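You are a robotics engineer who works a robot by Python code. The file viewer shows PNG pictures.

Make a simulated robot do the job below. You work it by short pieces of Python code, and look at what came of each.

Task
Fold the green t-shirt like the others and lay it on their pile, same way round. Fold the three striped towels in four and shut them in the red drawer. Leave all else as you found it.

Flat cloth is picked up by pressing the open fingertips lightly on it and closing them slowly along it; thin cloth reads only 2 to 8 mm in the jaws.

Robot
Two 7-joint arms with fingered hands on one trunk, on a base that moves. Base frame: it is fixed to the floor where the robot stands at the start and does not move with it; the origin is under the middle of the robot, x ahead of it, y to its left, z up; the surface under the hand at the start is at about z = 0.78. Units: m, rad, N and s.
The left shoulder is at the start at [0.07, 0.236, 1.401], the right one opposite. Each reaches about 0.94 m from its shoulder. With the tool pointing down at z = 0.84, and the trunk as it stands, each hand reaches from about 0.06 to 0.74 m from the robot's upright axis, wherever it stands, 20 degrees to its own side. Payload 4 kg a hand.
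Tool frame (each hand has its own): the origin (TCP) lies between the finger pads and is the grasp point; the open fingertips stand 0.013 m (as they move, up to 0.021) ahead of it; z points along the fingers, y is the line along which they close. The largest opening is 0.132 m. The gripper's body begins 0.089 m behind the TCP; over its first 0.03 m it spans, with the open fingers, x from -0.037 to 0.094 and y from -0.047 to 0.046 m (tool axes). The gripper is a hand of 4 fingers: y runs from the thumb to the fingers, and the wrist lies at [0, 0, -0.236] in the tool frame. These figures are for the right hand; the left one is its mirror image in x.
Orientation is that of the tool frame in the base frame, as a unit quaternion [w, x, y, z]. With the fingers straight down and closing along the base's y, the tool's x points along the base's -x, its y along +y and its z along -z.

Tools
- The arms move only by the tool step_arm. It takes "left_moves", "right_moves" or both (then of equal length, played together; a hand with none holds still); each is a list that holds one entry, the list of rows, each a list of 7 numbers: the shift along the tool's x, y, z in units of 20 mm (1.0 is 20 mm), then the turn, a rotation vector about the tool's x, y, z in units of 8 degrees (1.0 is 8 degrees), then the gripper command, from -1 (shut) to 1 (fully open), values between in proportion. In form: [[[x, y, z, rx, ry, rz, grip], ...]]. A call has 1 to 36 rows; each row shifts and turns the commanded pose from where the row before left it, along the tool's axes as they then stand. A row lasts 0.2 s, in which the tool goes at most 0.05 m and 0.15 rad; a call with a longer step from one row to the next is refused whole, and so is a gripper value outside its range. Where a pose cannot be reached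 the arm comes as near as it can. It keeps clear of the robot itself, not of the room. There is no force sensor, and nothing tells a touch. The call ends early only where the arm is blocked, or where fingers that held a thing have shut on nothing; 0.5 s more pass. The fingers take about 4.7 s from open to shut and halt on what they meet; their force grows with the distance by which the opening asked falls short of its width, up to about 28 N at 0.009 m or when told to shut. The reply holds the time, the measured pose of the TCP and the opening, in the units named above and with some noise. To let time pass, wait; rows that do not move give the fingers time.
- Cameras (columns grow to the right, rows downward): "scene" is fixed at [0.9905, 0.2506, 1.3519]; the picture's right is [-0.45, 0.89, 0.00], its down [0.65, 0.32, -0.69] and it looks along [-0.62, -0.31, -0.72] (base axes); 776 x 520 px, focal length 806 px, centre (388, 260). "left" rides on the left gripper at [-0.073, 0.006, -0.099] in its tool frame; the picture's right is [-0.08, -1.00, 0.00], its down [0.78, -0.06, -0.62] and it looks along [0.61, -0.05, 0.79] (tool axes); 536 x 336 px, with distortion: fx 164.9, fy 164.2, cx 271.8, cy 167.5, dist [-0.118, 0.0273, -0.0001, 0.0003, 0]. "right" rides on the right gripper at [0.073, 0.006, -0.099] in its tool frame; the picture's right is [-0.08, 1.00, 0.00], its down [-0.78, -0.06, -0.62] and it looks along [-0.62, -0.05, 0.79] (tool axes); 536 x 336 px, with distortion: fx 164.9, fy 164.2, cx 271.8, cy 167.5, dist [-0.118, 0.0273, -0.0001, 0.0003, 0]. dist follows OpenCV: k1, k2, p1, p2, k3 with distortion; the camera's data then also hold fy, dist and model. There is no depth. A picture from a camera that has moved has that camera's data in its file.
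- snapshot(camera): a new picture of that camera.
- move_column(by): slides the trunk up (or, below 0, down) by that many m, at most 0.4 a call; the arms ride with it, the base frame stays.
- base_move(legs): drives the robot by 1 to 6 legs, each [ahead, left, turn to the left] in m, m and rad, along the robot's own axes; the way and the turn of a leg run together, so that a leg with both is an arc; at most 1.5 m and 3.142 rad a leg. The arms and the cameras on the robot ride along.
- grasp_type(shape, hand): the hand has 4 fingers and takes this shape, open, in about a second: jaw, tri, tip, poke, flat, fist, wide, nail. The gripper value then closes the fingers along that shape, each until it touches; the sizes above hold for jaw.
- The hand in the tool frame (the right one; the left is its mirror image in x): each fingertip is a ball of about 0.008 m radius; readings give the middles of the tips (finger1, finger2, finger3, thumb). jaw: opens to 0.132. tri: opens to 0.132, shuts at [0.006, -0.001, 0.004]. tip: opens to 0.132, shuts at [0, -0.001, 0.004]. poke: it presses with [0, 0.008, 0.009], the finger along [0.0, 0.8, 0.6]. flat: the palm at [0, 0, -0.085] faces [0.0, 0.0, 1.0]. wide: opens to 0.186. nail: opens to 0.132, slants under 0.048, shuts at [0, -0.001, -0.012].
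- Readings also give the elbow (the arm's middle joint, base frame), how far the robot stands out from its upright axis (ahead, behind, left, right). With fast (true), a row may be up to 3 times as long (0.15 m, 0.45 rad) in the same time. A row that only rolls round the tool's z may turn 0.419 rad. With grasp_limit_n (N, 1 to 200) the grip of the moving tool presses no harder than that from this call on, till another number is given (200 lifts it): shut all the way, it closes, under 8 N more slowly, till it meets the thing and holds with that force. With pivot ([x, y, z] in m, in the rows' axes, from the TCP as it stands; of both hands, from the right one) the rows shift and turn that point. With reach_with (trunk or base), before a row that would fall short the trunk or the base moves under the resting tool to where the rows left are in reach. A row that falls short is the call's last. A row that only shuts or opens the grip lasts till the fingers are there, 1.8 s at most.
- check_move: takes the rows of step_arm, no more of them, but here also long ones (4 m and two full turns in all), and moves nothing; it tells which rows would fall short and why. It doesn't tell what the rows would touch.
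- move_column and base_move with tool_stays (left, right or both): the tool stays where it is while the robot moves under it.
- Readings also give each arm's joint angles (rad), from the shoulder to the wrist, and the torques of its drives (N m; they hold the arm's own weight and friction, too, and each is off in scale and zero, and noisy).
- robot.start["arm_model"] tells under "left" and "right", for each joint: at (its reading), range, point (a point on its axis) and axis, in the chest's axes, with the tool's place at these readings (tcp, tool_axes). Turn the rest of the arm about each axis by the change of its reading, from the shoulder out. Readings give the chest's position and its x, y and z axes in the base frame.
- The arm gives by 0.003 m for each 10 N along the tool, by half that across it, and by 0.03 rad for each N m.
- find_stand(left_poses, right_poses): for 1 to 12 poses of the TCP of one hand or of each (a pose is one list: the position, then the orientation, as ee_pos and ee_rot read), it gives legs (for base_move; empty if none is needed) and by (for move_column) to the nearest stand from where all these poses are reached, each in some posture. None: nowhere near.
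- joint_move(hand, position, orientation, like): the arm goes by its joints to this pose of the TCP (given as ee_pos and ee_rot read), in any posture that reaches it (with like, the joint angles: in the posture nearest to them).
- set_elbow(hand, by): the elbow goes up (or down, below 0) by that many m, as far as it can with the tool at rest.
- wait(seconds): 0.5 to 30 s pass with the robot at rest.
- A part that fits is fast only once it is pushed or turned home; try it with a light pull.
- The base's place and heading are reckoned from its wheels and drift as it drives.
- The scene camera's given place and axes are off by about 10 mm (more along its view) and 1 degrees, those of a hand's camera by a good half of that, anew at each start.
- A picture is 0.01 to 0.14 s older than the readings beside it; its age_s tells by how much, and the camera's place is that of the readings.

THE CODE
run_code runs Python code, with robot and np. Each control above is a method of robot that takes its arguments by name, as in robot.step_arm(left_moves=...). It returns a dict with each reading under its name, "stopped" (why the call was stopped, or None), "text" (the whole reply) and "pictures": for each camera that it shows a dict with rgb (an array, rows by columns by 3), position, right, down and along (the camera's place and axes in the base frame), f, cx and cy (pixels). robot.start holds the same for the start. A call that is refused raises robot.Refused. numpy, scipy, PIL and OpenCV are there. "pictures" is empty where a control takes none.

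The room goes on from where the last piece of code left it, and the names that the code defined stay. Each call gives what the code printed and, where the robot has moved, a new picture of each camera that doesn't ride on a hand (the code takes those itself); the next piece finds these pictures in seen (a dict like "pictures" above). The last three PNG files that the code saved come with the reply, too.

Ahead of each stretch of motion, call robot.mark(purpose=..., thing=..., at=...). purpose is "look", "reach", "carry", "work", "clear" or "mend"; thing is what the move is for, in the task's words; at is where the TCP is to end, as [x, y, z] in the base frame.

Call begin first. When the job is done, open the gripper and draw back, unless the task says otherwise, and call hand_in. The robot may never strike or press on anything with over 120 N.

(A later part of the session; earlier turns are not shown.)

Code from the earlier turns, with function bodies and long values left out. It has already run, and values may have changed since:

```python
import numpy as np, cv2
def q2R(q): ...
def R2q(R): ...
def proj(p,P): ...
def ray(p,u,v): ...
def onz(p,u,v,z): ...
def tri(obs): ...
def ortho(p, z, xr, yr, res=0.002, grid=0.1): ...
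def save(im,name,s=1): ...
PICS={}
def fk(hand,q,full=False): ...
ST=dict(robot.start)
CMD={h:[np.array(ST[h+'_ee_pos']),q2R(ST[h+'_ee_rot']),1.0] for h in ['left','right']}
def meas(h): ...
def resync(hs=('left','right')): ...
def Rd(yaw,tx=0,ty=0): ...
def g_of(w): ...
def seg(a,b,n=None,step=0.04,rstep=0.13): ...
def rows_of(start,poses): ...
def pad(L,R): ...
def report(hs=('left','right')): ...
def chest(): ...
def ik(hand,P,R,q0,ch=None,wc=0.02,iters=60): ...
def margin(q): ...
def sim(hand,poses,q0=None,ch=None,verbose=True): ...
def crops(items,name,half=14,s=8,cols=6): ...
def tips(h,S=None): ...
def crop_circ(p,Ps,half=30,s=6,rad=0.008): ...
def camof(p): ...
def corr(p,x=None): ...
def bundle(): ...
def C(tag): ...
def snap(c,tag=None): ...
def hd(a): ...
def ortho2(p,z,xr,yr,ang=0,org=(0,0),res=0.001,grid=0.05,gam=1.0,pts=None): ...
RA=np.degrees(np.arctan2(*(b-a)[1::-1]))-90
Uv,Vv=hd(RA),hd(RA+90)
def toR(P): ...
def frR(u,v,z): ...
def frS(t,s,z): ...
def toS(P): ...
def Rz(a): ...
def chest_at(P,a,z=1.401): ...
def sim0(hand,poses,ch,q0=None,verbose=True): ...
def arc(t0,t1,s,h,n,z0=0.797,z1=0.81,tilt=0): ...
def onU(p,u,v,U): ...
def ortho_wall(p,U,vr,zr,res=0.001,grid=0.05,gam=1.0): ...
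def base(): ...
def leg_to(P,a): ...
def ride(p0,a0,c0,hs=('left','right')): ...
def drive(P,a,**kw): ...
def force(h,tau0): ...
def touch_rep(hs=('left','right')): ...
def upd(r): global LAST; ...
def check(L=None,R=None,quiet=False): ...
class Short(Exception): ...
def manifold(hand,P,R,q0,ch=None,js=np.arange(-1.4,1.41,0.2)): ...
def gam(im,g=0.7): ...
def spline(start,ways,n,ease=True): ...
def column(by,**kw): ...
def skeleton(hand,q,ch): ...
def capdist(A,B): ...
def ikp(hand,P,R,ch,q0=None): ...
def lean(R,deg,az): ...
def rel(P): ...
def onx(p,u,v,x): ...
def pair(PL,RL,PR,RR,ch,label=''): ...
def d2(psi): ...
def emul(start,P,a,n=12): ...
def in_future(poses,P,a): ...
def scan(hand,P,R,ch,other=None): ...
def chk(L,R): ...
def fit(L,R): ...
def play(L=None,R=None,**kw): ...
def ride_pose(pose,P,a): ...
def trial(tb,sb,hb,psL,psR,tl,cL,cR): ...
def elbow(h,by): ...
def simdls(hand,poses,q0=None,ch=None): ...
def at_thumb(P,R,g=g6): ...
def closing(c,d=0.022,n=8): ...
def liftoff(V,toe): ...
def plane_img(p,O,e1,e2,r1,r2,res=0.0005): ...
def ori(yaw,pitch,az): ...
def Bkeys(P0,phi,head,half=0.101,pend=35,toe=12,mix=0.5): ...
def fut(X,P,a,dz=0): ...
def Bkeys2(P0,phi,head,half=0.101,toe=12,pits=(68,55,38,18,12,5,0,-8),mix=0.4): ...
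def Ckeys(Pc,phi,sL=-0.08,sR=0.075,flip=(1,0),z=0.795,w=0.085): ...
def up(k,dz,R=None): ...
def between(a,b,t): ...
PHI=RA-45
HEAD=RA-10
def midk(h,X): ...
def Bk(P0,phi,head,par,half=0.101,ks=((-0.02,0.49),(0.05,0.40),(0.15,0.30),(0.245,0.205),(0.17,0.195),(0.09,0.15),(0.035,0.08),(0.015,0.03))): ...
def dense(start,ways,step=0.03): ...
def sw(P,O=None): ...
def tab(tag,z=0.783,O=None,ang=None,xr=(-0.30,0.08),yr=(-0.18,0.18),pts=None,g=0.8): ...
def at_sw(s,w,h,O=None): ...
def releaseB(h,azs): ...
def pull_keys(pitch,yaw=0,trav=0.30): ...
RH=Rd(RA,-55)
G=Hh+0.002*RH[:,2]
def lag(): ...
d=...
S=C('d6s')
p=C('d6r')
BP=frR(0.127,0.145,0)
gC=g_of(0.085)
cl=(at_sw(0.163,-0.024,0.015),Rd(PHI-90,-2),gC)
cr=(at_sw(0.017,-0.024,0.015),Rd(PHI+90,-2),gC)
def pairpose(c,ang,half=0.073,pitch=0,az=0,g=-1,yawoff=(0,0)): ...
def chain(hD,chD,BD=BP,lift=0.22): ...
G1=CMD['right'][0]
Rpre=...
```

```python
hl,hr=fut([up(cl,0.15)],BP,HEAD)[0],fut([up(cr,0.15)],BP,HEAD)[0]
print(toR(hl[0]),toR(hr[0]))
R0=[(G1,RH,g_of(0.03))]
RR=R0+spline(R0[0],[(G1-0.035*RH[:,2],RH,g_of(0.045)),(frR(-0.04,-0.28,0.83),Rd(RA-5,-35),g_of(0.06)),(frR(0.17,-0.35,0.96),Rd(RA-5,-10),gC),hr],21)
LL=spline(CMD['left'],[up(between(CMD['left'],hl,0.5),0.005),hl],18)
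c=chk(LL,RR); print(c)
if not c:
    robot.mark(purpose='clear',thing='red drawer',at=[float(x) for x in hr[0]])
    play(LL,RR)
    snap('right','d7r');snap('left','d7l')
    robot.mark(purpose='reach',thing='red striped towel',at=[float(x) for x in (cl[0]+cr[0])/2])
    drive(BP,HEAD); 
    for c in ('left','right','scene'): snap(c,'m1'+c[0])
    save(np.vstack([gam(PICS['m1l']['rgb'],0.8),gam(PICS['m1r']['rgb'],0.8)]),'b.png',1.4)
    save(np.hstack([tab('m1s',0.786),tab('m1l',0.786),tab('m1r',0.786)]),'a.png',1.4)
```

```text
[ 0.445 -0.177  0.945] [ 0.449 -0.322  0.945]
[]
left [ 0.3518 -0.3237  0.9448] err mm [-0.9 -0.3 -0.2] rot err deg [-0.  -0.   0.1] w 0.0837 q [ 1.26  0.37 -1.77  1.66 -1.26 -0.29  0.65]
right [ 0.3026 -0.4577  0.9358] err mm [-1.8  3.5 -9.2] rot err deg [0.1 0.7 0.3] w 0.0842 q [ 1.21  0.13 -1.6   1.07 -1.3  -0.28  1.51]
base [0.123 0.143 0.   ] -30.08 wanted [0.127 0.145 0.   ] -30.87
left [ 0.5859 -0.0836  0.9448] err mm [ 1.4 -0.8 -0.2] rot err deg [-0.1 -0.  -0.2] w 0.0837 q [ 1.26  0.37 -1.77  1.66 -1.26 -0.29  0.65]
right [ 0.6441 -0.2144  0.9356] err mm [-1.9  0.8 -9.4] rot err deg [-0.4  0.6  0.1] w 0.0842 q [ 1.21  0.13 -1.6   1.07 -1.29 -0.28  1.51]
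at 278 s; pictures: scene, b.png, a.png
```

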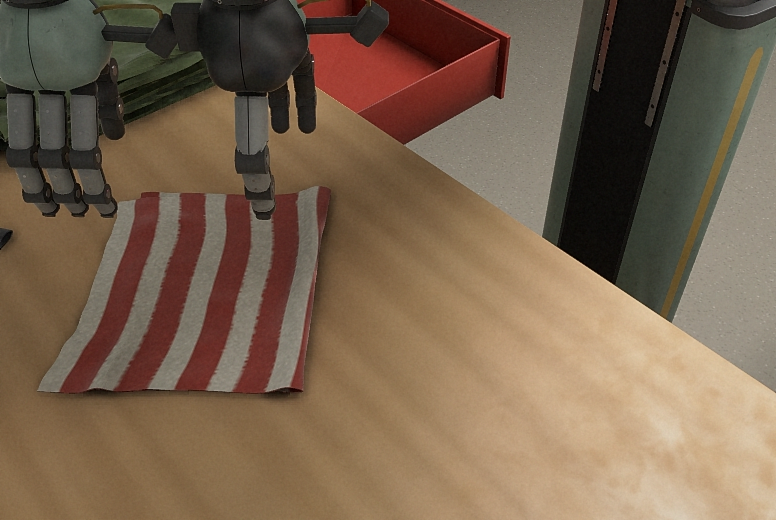

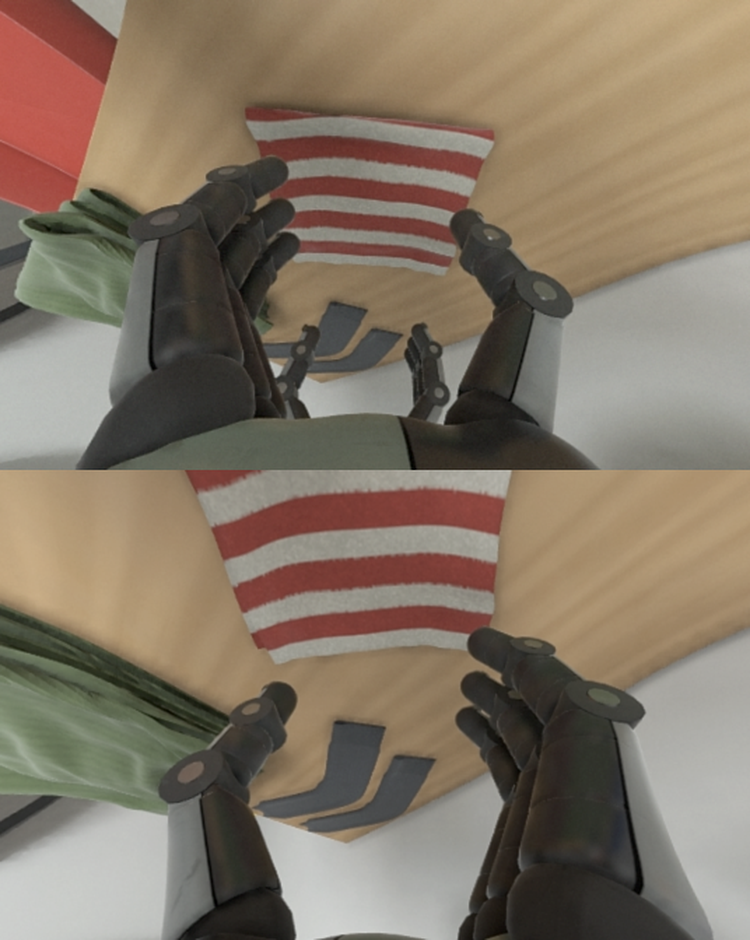

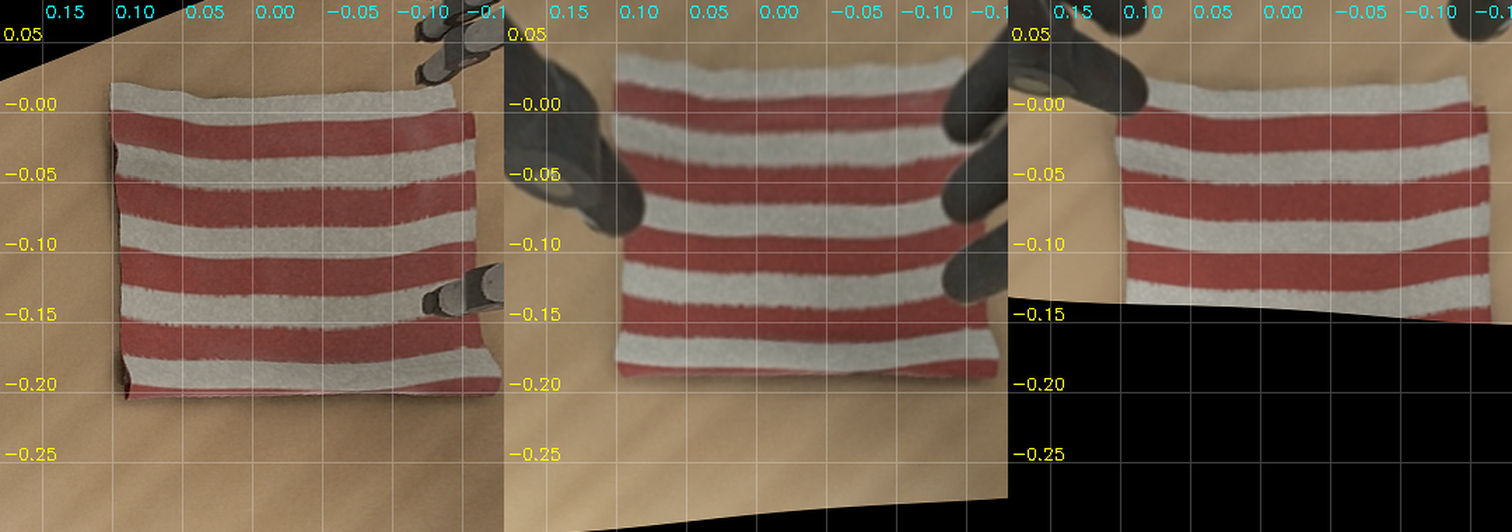

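```python
resync(); CMD['left'][2]=CMD['right'][2]=gC
cl=(at_sw(0.163,-0.030,0.0145),Rd(PHI-90,-2),gC); cr=(at_sw(0.018,-0.030,0.0145),Rd(PHI+90,-2),gC)
Ls,Rs=chain(-80,1.30)
c=chk(Ls[1:],Rs[1:]); print(c)
if not c:
    play(spline(CMD['left'],[up(cl,0.014)],7),spline(CMD['right'],[up(cr,0.014)],7))
    T0={h:np.array(ST[h+'_joint torques']) for h in CMD}
    touch_rep()
    play(seg(CMD['left'],cl,n=3),seg(CMD['right'],cr,n=3))
    touch_rep()
    for c in ('left','right','scene'): snap(c,'m2'+c[0])
    save(np.vstack([gam(PICS['m2l']['rgb'],0.8),gam(PICS['m2r']['rgb'],0.8)]),'b.png',1.4)
```

```text
[]
left [ 0.5805 -0.0897  0.8087] err mm [-0.3  0.5  0.2] rot err deg [0.2 0.2 0.2] w 0.0837 q [ 1.05  0.23 -1.87  1.27 -1.   -0.33  0.38]
right [ 0.6402 -0.2218  0.8088] err mm [0.1 0.7 0.3] rot err deg [-0.2 -0.1 -0. ] w 0.0842 q [ 1.02 -0.02 -1.7   0.62 -1.01 -0.22  1.24]
left z 0.8087 dz 0.2 F [0. 0. 0.] w 0.0837 tips [[49.9, 4.1], [49.4, 5.2], [50.0, 5.8], [-51.8, 3.0]] tipz [0.7985 0.7973 0.7966 0.7958]
right z 0.8088 dz 0.3 F [0. 0. 0.] w 0.0842 tips [[50.2, 5.2], [50.3, 5.4], [50.0, 5.1], [-52.1, 4.6]] tipz [0.7973 0.7972 0.7976 0.7944]
left [ 0.5808 -0.0901  0.7975] err mm [-0.   0.1  3. ] rot err deg [ 0.4 -0.2  0.3] w 0.0839 q [ 1.03  0.22 -1.88  1.22 -0.98 -0.33  0.36]
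right [ 0.6401 -0.2214  0.7973] err mm [-0.   1.1  2.8] rot err deg [-0.2  0.1 -0. ] w 0.0842 q [ 1.   -0.08 -1.72  0.49 -0.99 -0.18  1.19]
left z 0.7975 dz 3.0 F [ 0.   2.2 10.7] w 0.0839 tips [[51.5, 5.1], [49.4, 5.2], [50.0, 5.8], [-51.8, 3.0]] tipz [0.786  0.7857 0.7851 0.785 ]
right z 0.7973 dz 2.8 F [-0.3 -0.9  6.3] w 0.0842 tips [[50.2, 5.2], [50.3, 5.4], [50.0, 5.1], [-52.1, 4.6]] tipz [0.7857 0.7855 0.7859 0.783 ]
at 281 s; pictures: scene, b.png
```

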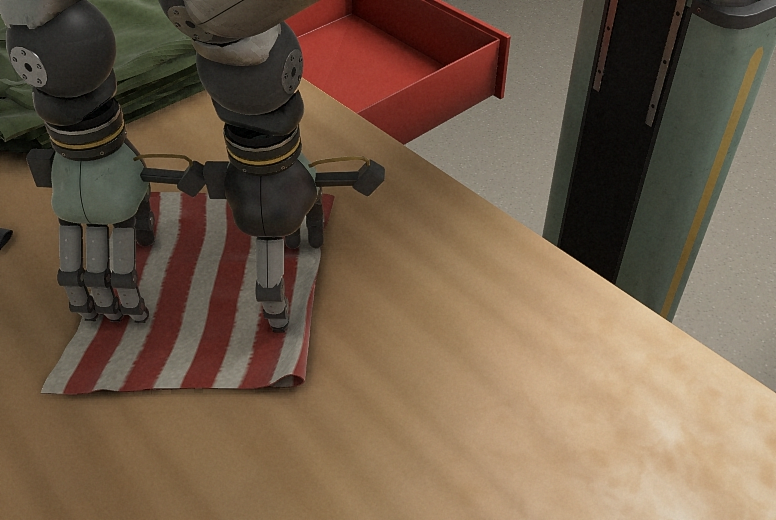

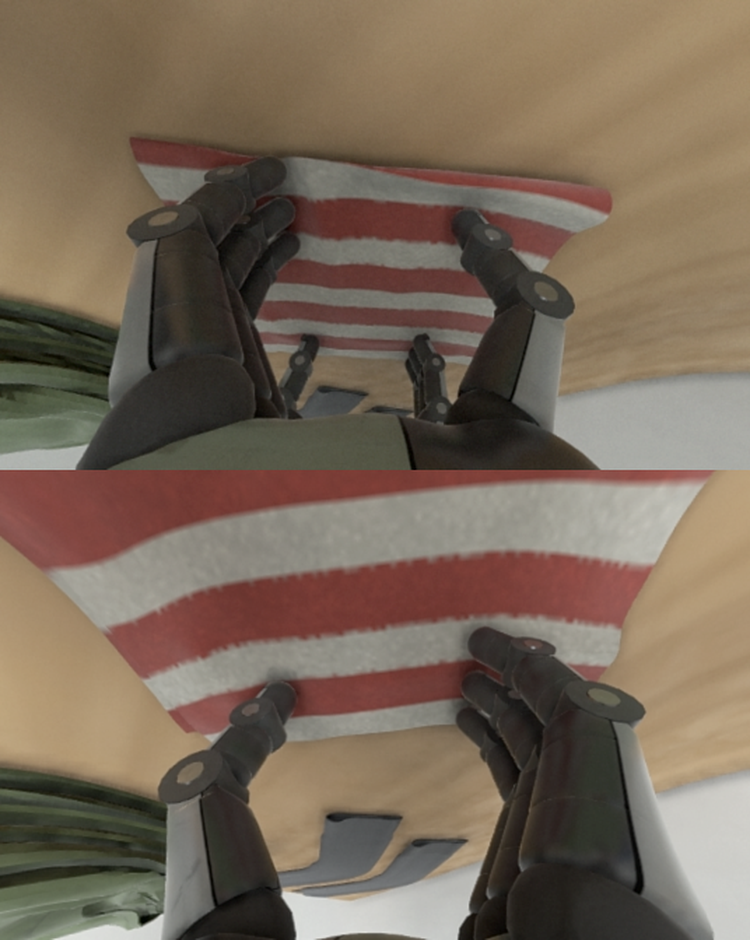

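```python
robot.mark(purpose='work',thing='red striped towel',at=[float(x) for x in (cl[0]+cr[0])/2])
cr2=(cr[0],Rd(PHI+90,-1.2),gC)
play([(cl[0]+[0,0,0.0005],cl[1],g_of(w)) for w in np.linspace(0.079,0.045,6)],[(cr[0],cr2[1],g_of(w)) for w in np.linspace(0.079,0.045,6)])
touch_rep()
for c in ('left','right','scene'): snap(c,'m3'+c[0])
save(np.vstack([gam(PICS['m3l']['rgb'],0.8),gam(PICS['m3r']['rgb'],0.8)]),'b.png',1.6); save(gam(PICS['m3s']['rgb'][120:440,0:420],0.8),'a.png',2.6)
```

```text
left [ 0.5799 -0.0911  0.7983] err mm [-0.9 -0.9  3.3] rot err deg [ 0.3 -0.1  0.2] w 0.0471 q [ 1.03  0.22 -1.88  1.23 -0.98 -0.33  0.36]
right [ 0.6396 -0.2218  0.7957] err mm [-0.5  0.7  1.2] rot err deg [-0.1 -0.2 -0. ] w 0.03 q [ 1.   -0.1  -1.73  0.45 -0.99 -0.16  1.17]
left z 0.7983 dz 3.3 F [-2.   0.6  9.7] w 0.0471 tips [[30.3, 5.1], [30.2, 5.7], [31.4, 4.8], [-34.1, 4.4]] tipz [0.7862 0.7855 0.7864 0.7848]
right z 0.7957 dz 1.2 F [-0.3  0.2  1.7] w 0.03 tips [[20.8, 4.0], [20.4, 4.2], [21.3, 4.1], [-18.7, 1.3]] tipz [0.7841 0.784  0.7842 0.786 ]
at 286 s; pictures: scene, b.png, a.png
```

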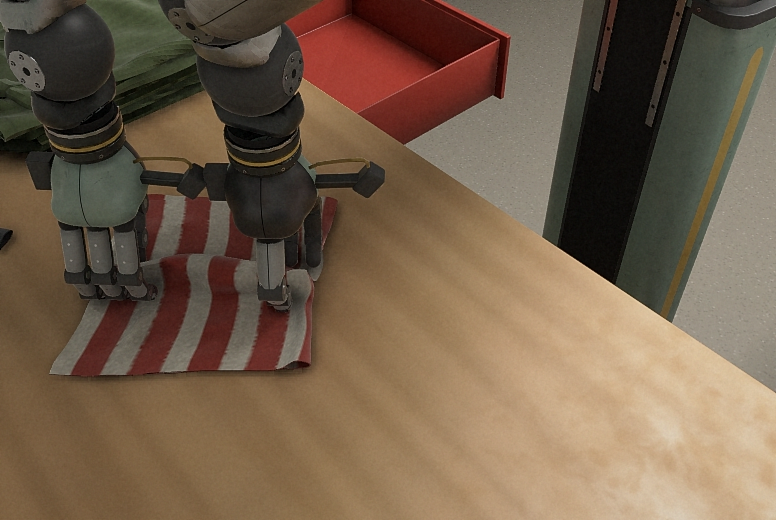

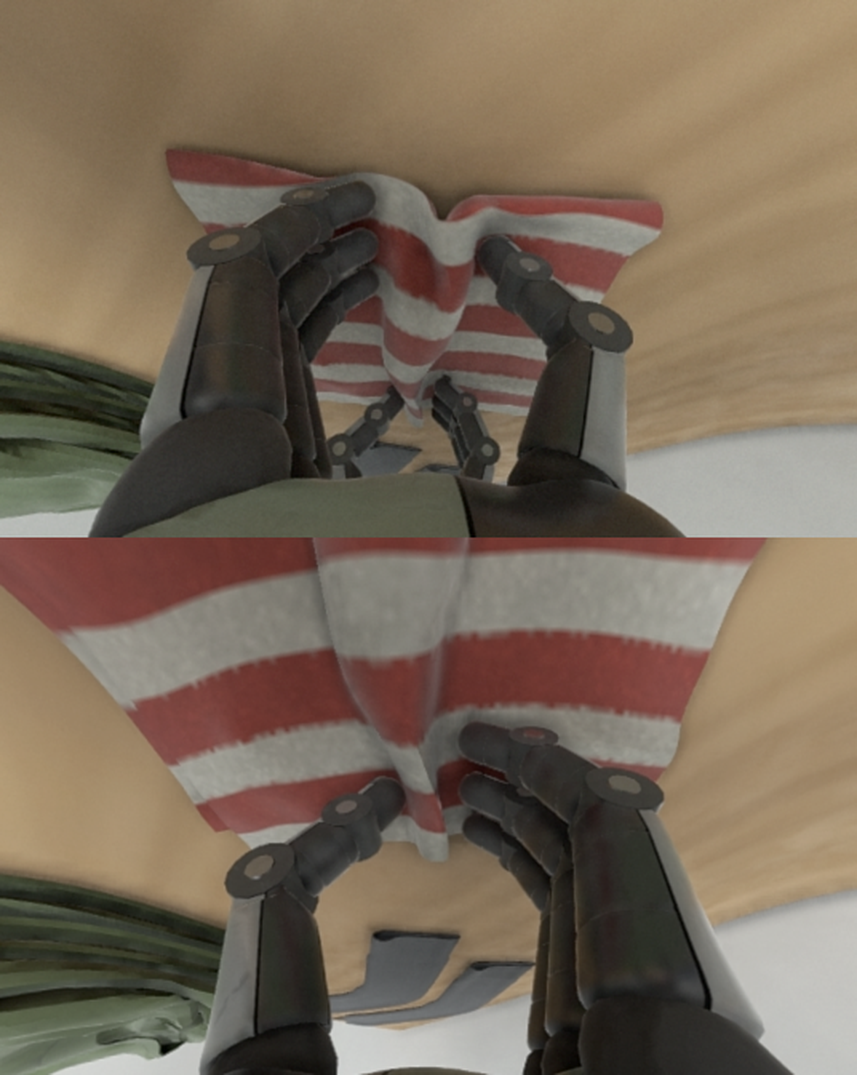

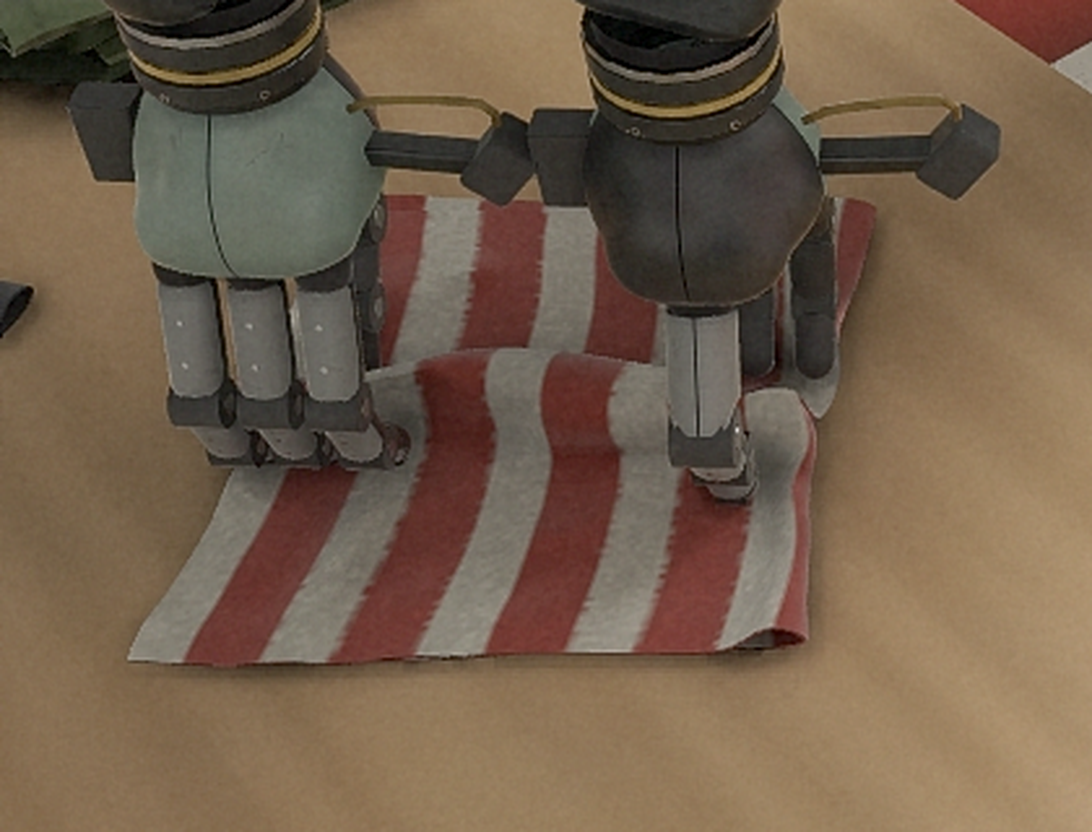

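```python
ws=[0.035,0.025,0.015,0.006,0,0]
play([(cl[0]+[0,0,0.0008],cl[1],g_of(w)) for w in ws],[(cr[0]-[0,0,0.0007],Rd(PHI+90,-2),g_of(w)) for w in [0.028,0.021,0.013,0.006,0,0]])
touch_rep()
hs=[0.004,0.012,0.025,0.045,0.07,0.095,0.115,0.13]
play([(cl[0]+[0,0,z],cl[1],-1) for z in hs],[(cr[0]+[0,0,z],cr[1],-1) for z in hs])
for c in ('left','right','scene'): snap(c,'m4'+c[0])
save(np.vstack([gam(PICS['m4l']['rgb'],0.8),gam(PICS['m4r']['rgb'],0.8)]),'b.png',1.6); save(gam(PICS['m4s']['rgb'][60:380,0:420],0.8),'a.png',2.6)
```

```text
left [ 0.5814 -0.0903  0.797 ] err mm [ 0.6 -0.1  1.7] rot err deg [0.1 0.3 0.2] w 0.007 q [ 1.03  0.22 -1.88  1.22 -0.97 -0.32  0.35]
right [ 0.6404 -0.2197  0.7957] err mm [0.3 2.8 1.9] rot err deg [-0.1 -0.   0.1] w 0.0068 q [ 1.   -0.08 -1.72  0.5  -0.98 -0.18  1.19]
left z 0.797 dz 1.7 F [-0.3 -0.6  6.1] w 0.007 tips [[2.2, 2.1], [12.6, 4.8], [5.8, 2.5], [-5.2, -1.8]] tipz [0.7871 0.7847 0.7866 0.7906]
right z 0.7957 dz 1.9 F [-1.   2.4  5.5] w 0.0068 tips [[2.9, 1.8], [12.9, 5.4], [1.7, 0.9], [-5.0, -1.2]] tipz [0.786  0.7827 0.7869 0.7887]
left [ 0.5813 -0.0898  0.925 ] err mm [0.5 0.4 0.5] rot err deg [0.2 0.1 0.2] w 0.0031 q [ 1.22  0.34 -1.77  1.6  -1.24 -0.31  0.61]
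right [ 0.6386 -0.2202  0.9252] err mm [-1.5  2.3  0.7] rot err deg [-0.2 -0.1  0.1] w 0.0042 q [ 1.18  0.16 -1.59  1.09 -1.27 -0.31  1.5 ]
at 292 s; pictures: scene, b.png, a.png
```

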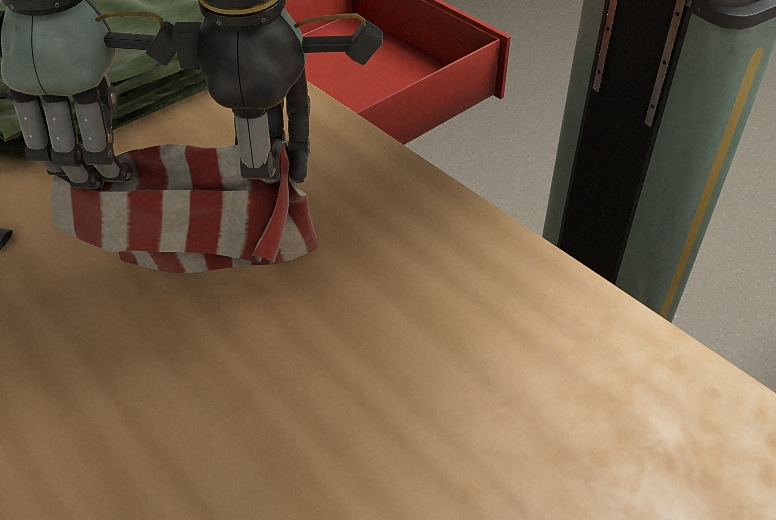

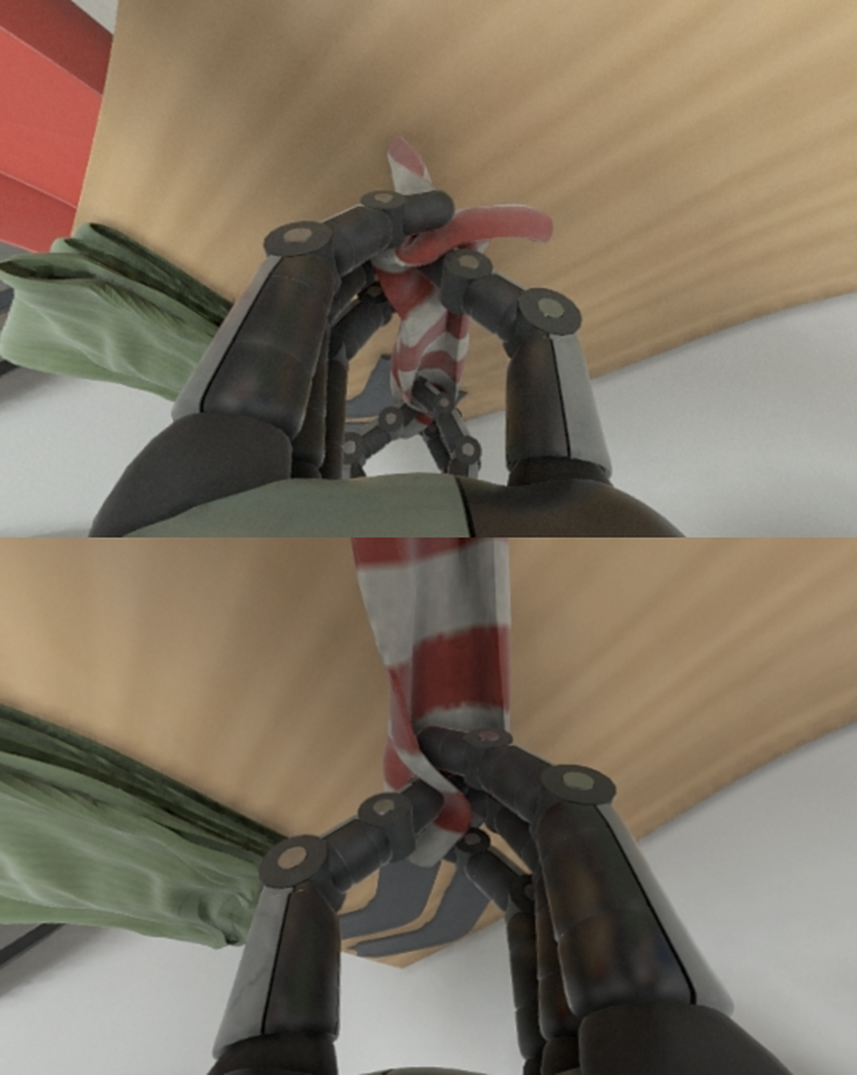

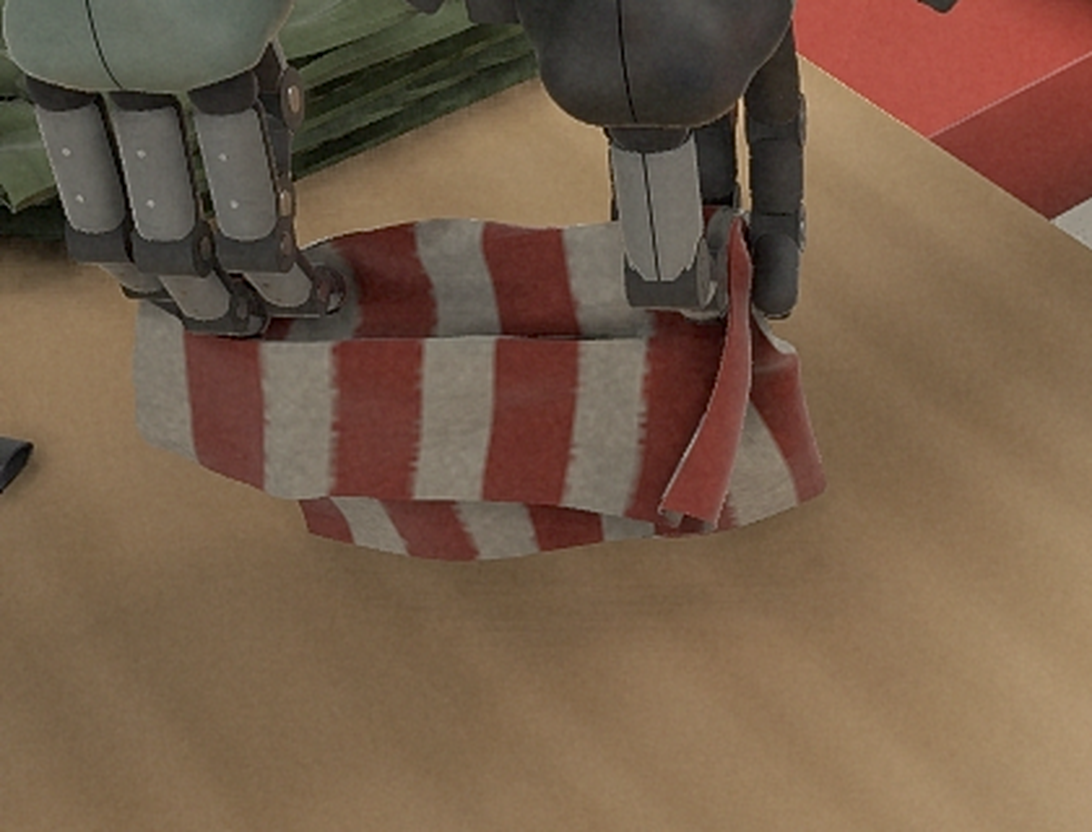

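```python
def carry_to(a,b,n=14,bump=0.0):
    l0,r0=CMD['left'],CMD['right']
    c0=(l0[0]+r0[0])/2; c1=(a[0]+b[0])/2; d0=l0[0]-r0[0]; d1=a[0]-b[0]
    a0=np.degrees(np.arctan2(d0[1],d0[0])); a1=np.degrees(np.arctan2(d1[1],d1[0])); a1=a0+((a1-a0+180)%360-180)
    Lx,Rx=[],[]
    for t in np.arange(1,n+1)/n:
        t=0.5*t+0.5*(0.5-0.5*np.cos(np.pi*t)); c=c0+(c1-c0)*t; c[2]=c0[2]+(c1[2]-c0[2])*np.sin(t*np.pi/2)
        half=(np.linalg.norm(d0)+(np.linalg.norm(d1)-np.linalg.norm(d0))*t)/2; an=a0+(a1-a0)*t
        Lx.append((c+half*hd(an),between(l0,a,max(t,0.011))[1],-1)); Rx.append((c-half*hd(an),between(r0,b,max(t,0.011))[1],-1))
    return Lx,Rx
HD=RA-80
a,b=pairpose(frR(0.157,-0.34,1.01),RA); a,b=fut([a],BP,HD)[0],fut([b],BP,HD)[0]
Lx,Rx=carry_to(a,b)
def laykeys(chD,dz=0):
    A,B=[],[]
    for V,z,pit in ((-0.38,0.77,0),(-0.34,0.72,10),(-0.31,0.685,25),(-0.27,0.685,30)):
        x,y=pairpose(frR(0.157,V,z+dz),RA,pitch=pit,az=RA-90); A+=fut([x],BP,HD,1.45-chD);B+=fut([y],BP,HD,1.45-chD)
    return A,B
A,B=laykeys(1.30)
c=chk(Lx+A,Rx+B); print(c)
print(np.round(simdls('left',Lx+dense(Lx[-1],A))[::4],2));print(np.round(simdls('right',Rx+dense(Rx[-1],B))[::4],2))
if not c:
    robot.mark(purpose='carry',thing='red striped towel',at=[float(x) for x in frR(0.157,-0.30,0.685)])
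    play(Lx,Rx); drive(BP,HD)
    for c in ('left','right','scene'): snap(c,'m5'+c[0])
    save(np.vstack([gam(PICS['m5l']['rgb'],0.8),gam(PICS['m5r']['rgb'],0.8)]),'b.png',1.6)
```

```text
[]
[[ 1.23  0.33 -1.78  1.6  -1.24 -0.3   0.57]
 [ 1.32  0.32 -1.79  1.64 -1.28 -0.23  0.32]
 [ 1.41  0.28 -1.8   1.62 -1.3  -0.15 -0.04]
 [ 1.46  0.21 -1.84  1.55 -1.28 -0.09 -0.35]
 [ 1.37  0.11 -1.92  1.27 -1.16 -0.08 -0.57]
 [ 1.24  0.17 -2.02  1.41 -0.94 -0.39 -0.52]
 [ 1.15  0.22 -2.21  1.64 -0.59 -0.89 -0.53]]
[[ 1.18  0.17 -1.58  1.09 -1.28 -0.3   1.54]
 [ 1.17  0.31 -1.48  1.33 -1.41 -0.36  1.95]
 [ 1.23  0.46 -1.52  1.6  -1.47 -0.31  2.49]
 [ 1.27  0.53 -1.57  1.76 -1.47 -0.28  2.9 ]
 [ 1.19  0.49 -1.63  1.54 -1.32 -0.32  2.76]
 [ 1.05  0.5  -1.74  1.61 -1.08 -0.63  2.75]
 [ 0.94  0.49 -1.96  1.75 -0.7  -1.11  2.71]]
left [ 0.603  -0.1448  1.0105] err mm [-0.4 -0.7  0.5] rot err deg [ 0.1  0.  -0.2] w 0.002 q [ 1.52  0.18 -1.91  1.57 -1.22 -0.05 -0.37]
right [ 0.5084 -0.2559  1.0108] err mm [-1.  -0.1  0.8] rot err deg [ 0.  -0.1 -0.4] w 0.0032 q [ 1.42  0.54 -1.77  1.83 -1.33 -0.2   3.03]
base [0.129 0.146 0.   ] -101.18 wanted [0.127 0.145 0.   ] -100.87
left [ 0.0912 -0.3968  1.0102] err mm [-2.2  2.2  0.2] rot err deg [ 0.   0.1 -0.4] w 0.0014 q [ 1.52  0.19 -1.91  1.57 -1.22 -0.05 -0.36]
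right [-0.0439 -0.3427  1.0107] err mm [-1.1  3.6  0.7] rot err deg [-0.1 -0.1 -0.5] w 0.0012 q [ 1.42  0.54 -1.77  1.83 -1.33 -0.2   3.03]
at 300 s; pictures: scene, b.png
```

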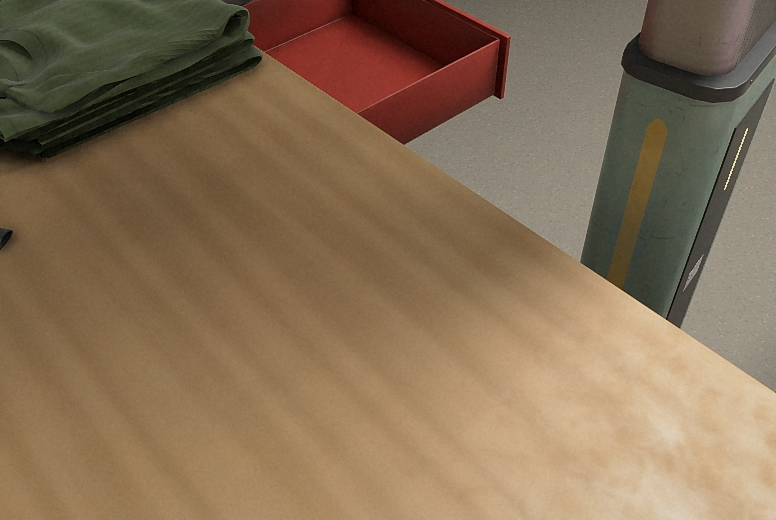

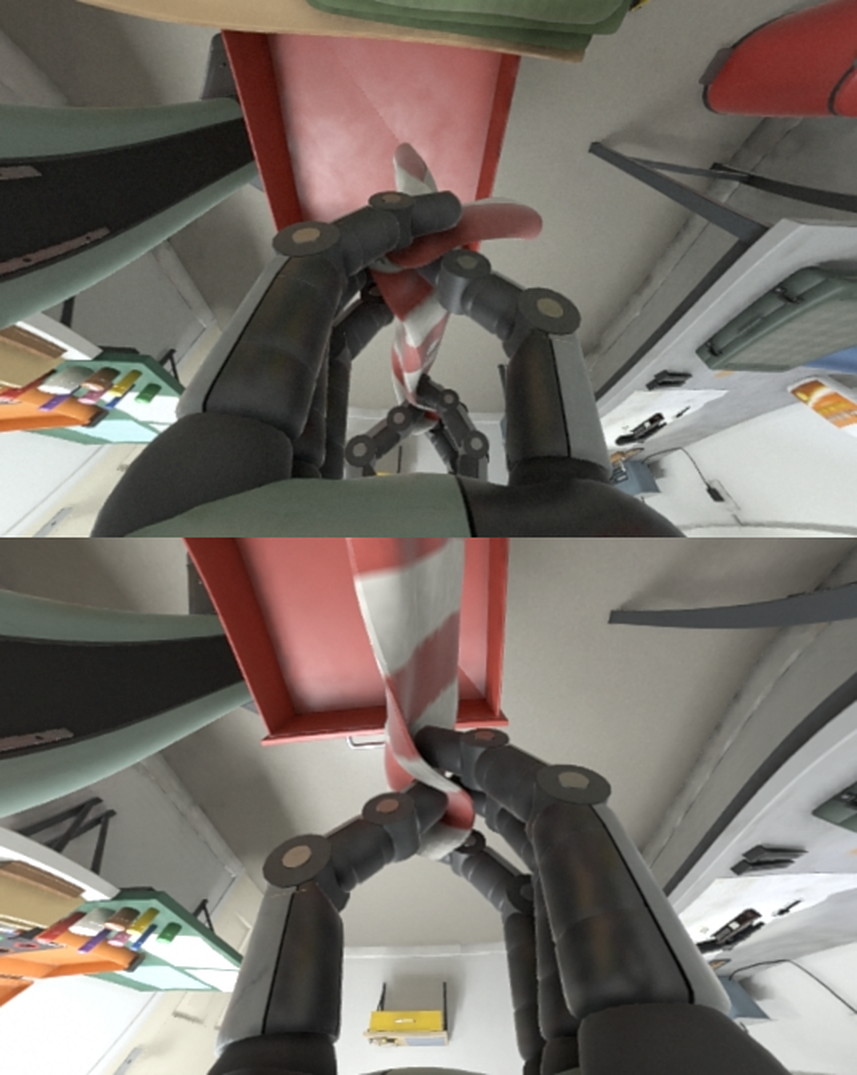

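```python
def drw(tag,z): return ortho2(C(tag),z,(-0.05,0.40),(-0.50,-0.02),ang=RA,res=0.001,gam=0.8)
save(np.vstack([np.hstack([drw('m5l',z),drw('m5r',z)]) for z in (0.656,0.738)]),'a.png',1.4)
print('table edge',toR(onz(C('m5l'),200,22,0.76)),toR(onz(C('m5l'),360,37,0.76)))
print(ST['left_elbow'],toR(ST['left_elbow']),toR(ST['right_elbow']),ST['chest position'])
```

```text
table edge [ 0.328 -0.216  0.76 ] [ 0.325 -0.494  0.76 ]
[0.357, -0.3719, 1.4239] [ 0.466 -0.22   1.424] [-0.19  -0.293  1.398] [0.1719, 0.0838, 1.4501]
at 300 s; pictures: a.png
```

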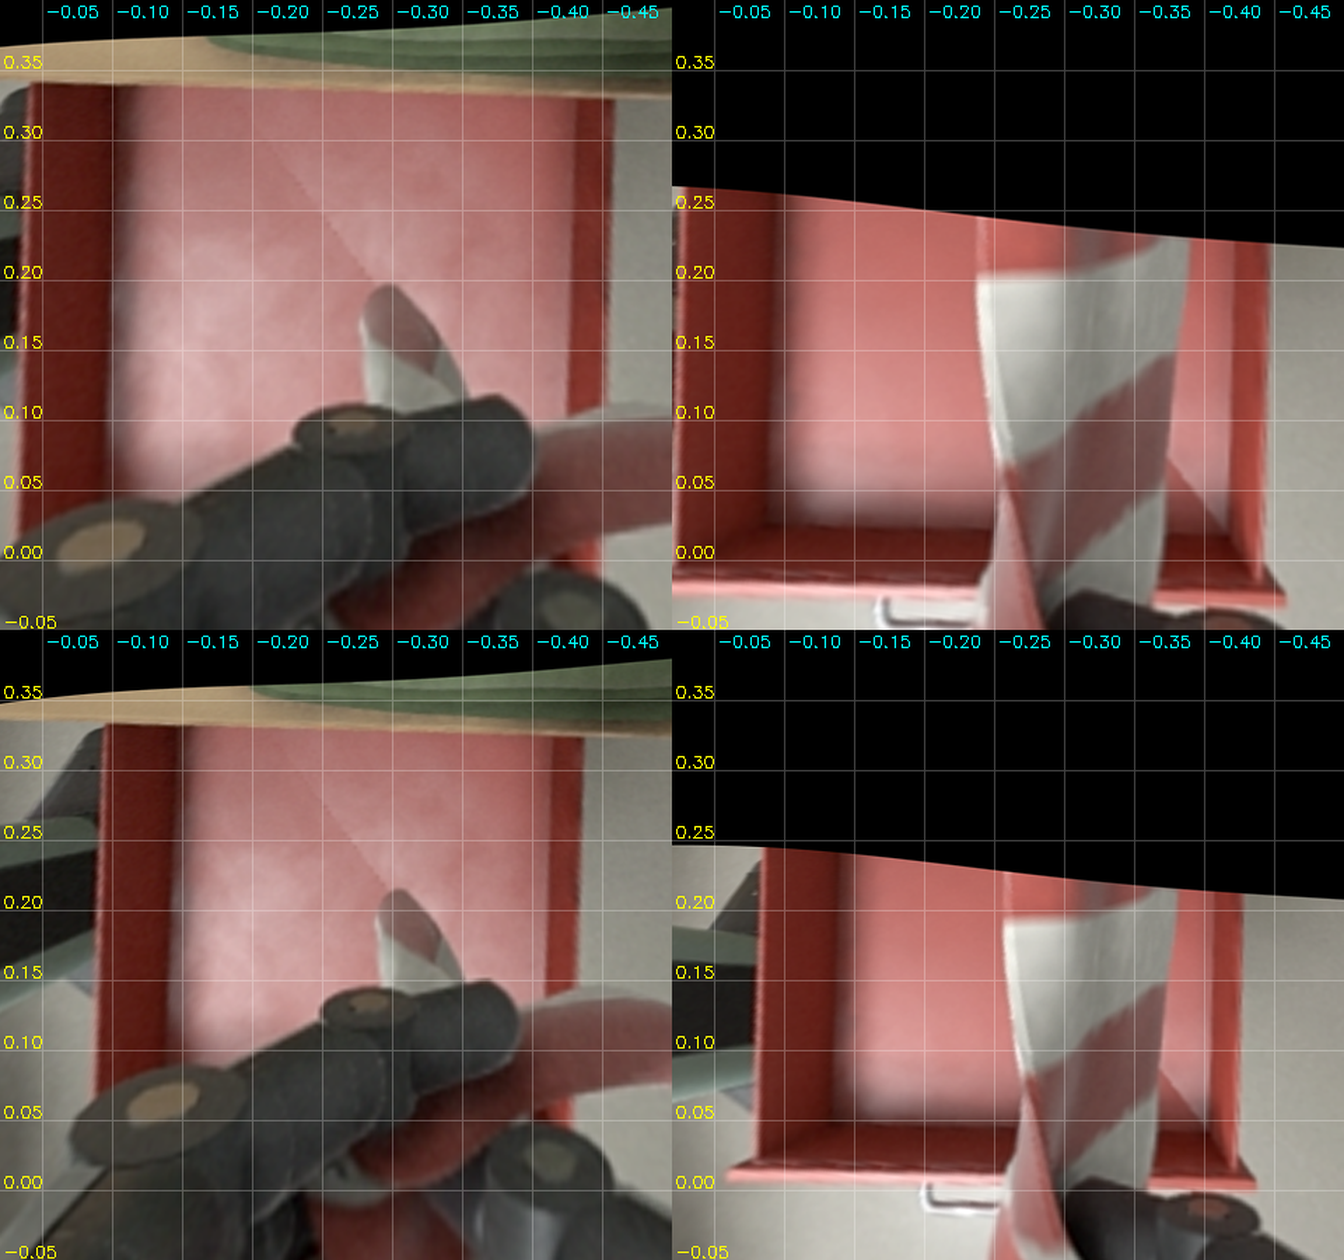

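```python
DA=RA-1.3
def dpose(V,z,pit,g=-1,Uc=0.150): return pairpose(frR(Uc+(V+0.3)*0.023,V,z),DA,half=0.0728,pitch=pit,az=DA-90,g=g)
keys=[dpose(-0.368,0.80,0),dpose(-0.366,0.758,3),dpose(-0.338,0.725,12),dpose(-0.31,0.70,23),dpose(-0.29,0.691,30)]
rel=[dpose(-0.28,0.691,30,g_of(0.03)),dpose(-0.24,0.695,30,g_of(0.045)),dpose(-0.22,0.76,20,g_of(0.045))]
dz=0.15
c=chk([up(k[0],dz) for k in keys+rel],[up(k[1],dz) for k in keys+rel]); print(c)
if not c:
    column(-dz)
    A=spline(CMD['left'],[k[0] for k in keys[:1]],4);B=spline(CMD['right'],[k[1] for k in keys[:1]],4)
    play(A,B)
    for c in ('left','right','scene'): snap(c,'m6'+c[0])
    save(np.vstack([gam(PICS['m6l']['rgb'],0.8),gam(PICS['m6r']['rgb'],0.8)]),'b.png',1.6); save(gam(PICS['m6s']['rgb'][0:170,220:540],0.7),'a.png',3.5)
```

```text
[]
chest [0.1716, 0.0851, 1.302]
left [ 0.0713 -0.4212  0.7982] err mm [-3.7  3.  -1.8] rot err deg [ 0.2  0.2 -0.7] w 0.0014 q [ 1.42  0.08 -1.97  1.3  -1.13 -0.04 -0.53]
right [-0.0616 -0.3654  0.799 ] err mm [-1.8  3.9 -1. ] rot err deg [ 0.2 -0.2 -0.7] w 0.0012 q [ 1.32  0.51 -1.81  1.61 -1.22 -0.24  2.86]
at 304 s; pictures: scene, b.png, a.png
```

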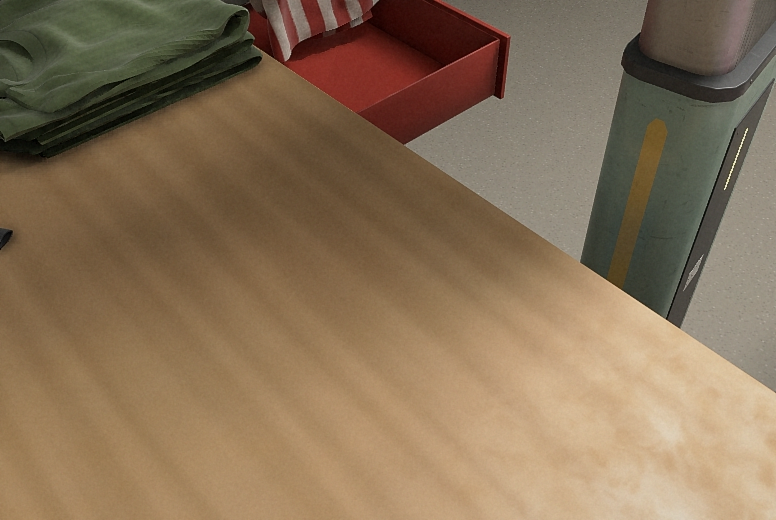

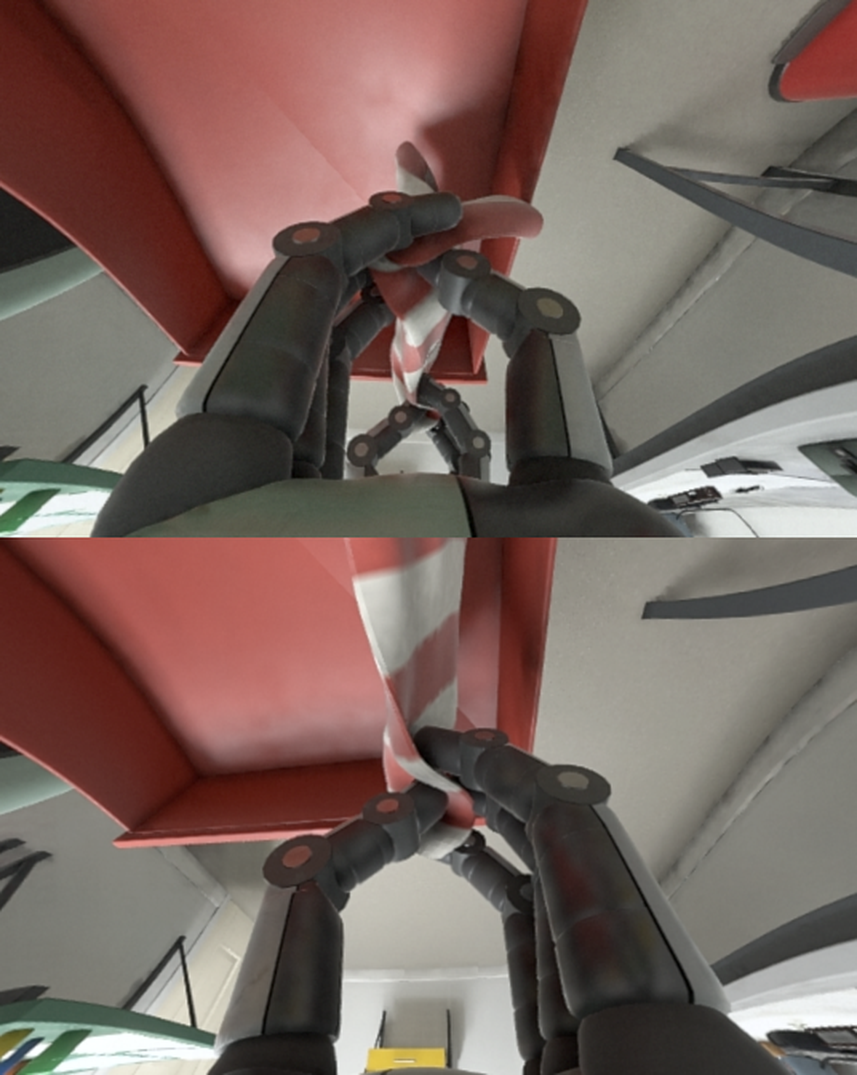

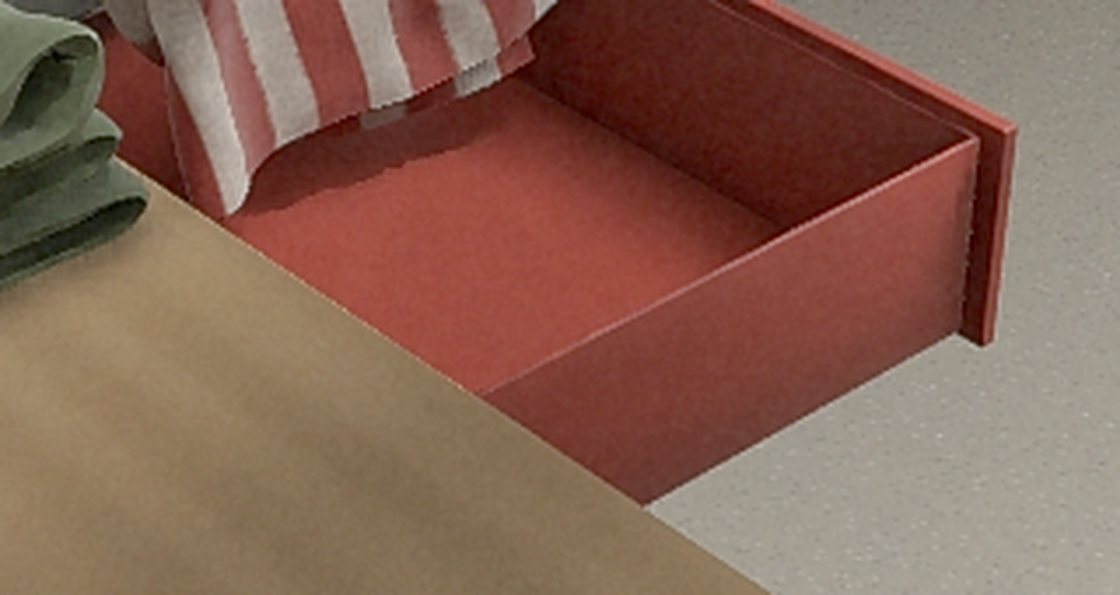

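```python
keys=[dpose(-0.378,0.772,9),dpose(-0.357,0.748,16),dpose(-0.33,0.723,22),dpose(-0.303,0.703,27),dpose(-0.285,0.692,30)]
A=spline(CMD['left'],[k[0] for k in keys],12);B=spline(CMD['right'],[k[1] for k in keys],12)
play(A,B)
for c in ('left','right','scene'): snap(c,'m7'+c[0])
save(np.vstack([gam(PICS['m7l']['rgb'],0.8),gam(PICS['m7r']['rgb'],0.8)]),'b.png',1.6); save(gam(PICS['m7s']['rgb'][0:170,220:540],0.7),'a.png',3.5)
```

```text
left [ 0.1037 -0.3437  0.6906] err mm [-2.6  3.6 -1.4] rot err deg [ 0.2 -0.1 -0.6] w 0.001 q [ 1.16  0.2  -2.26  1.67 -0.55 -0.95 -0.53]
right [-0.0282 -0.2888  0.6908] err mm [ 0.3  3.6 -1.2] rot err deg [-0.1 -0.2 -0.7] w 0.001 q [ 0.86  0.55 -1.9   1.8  -0.59 -1.23  2.58]
at 308 s; pictures: scene, b.png, a.png
```

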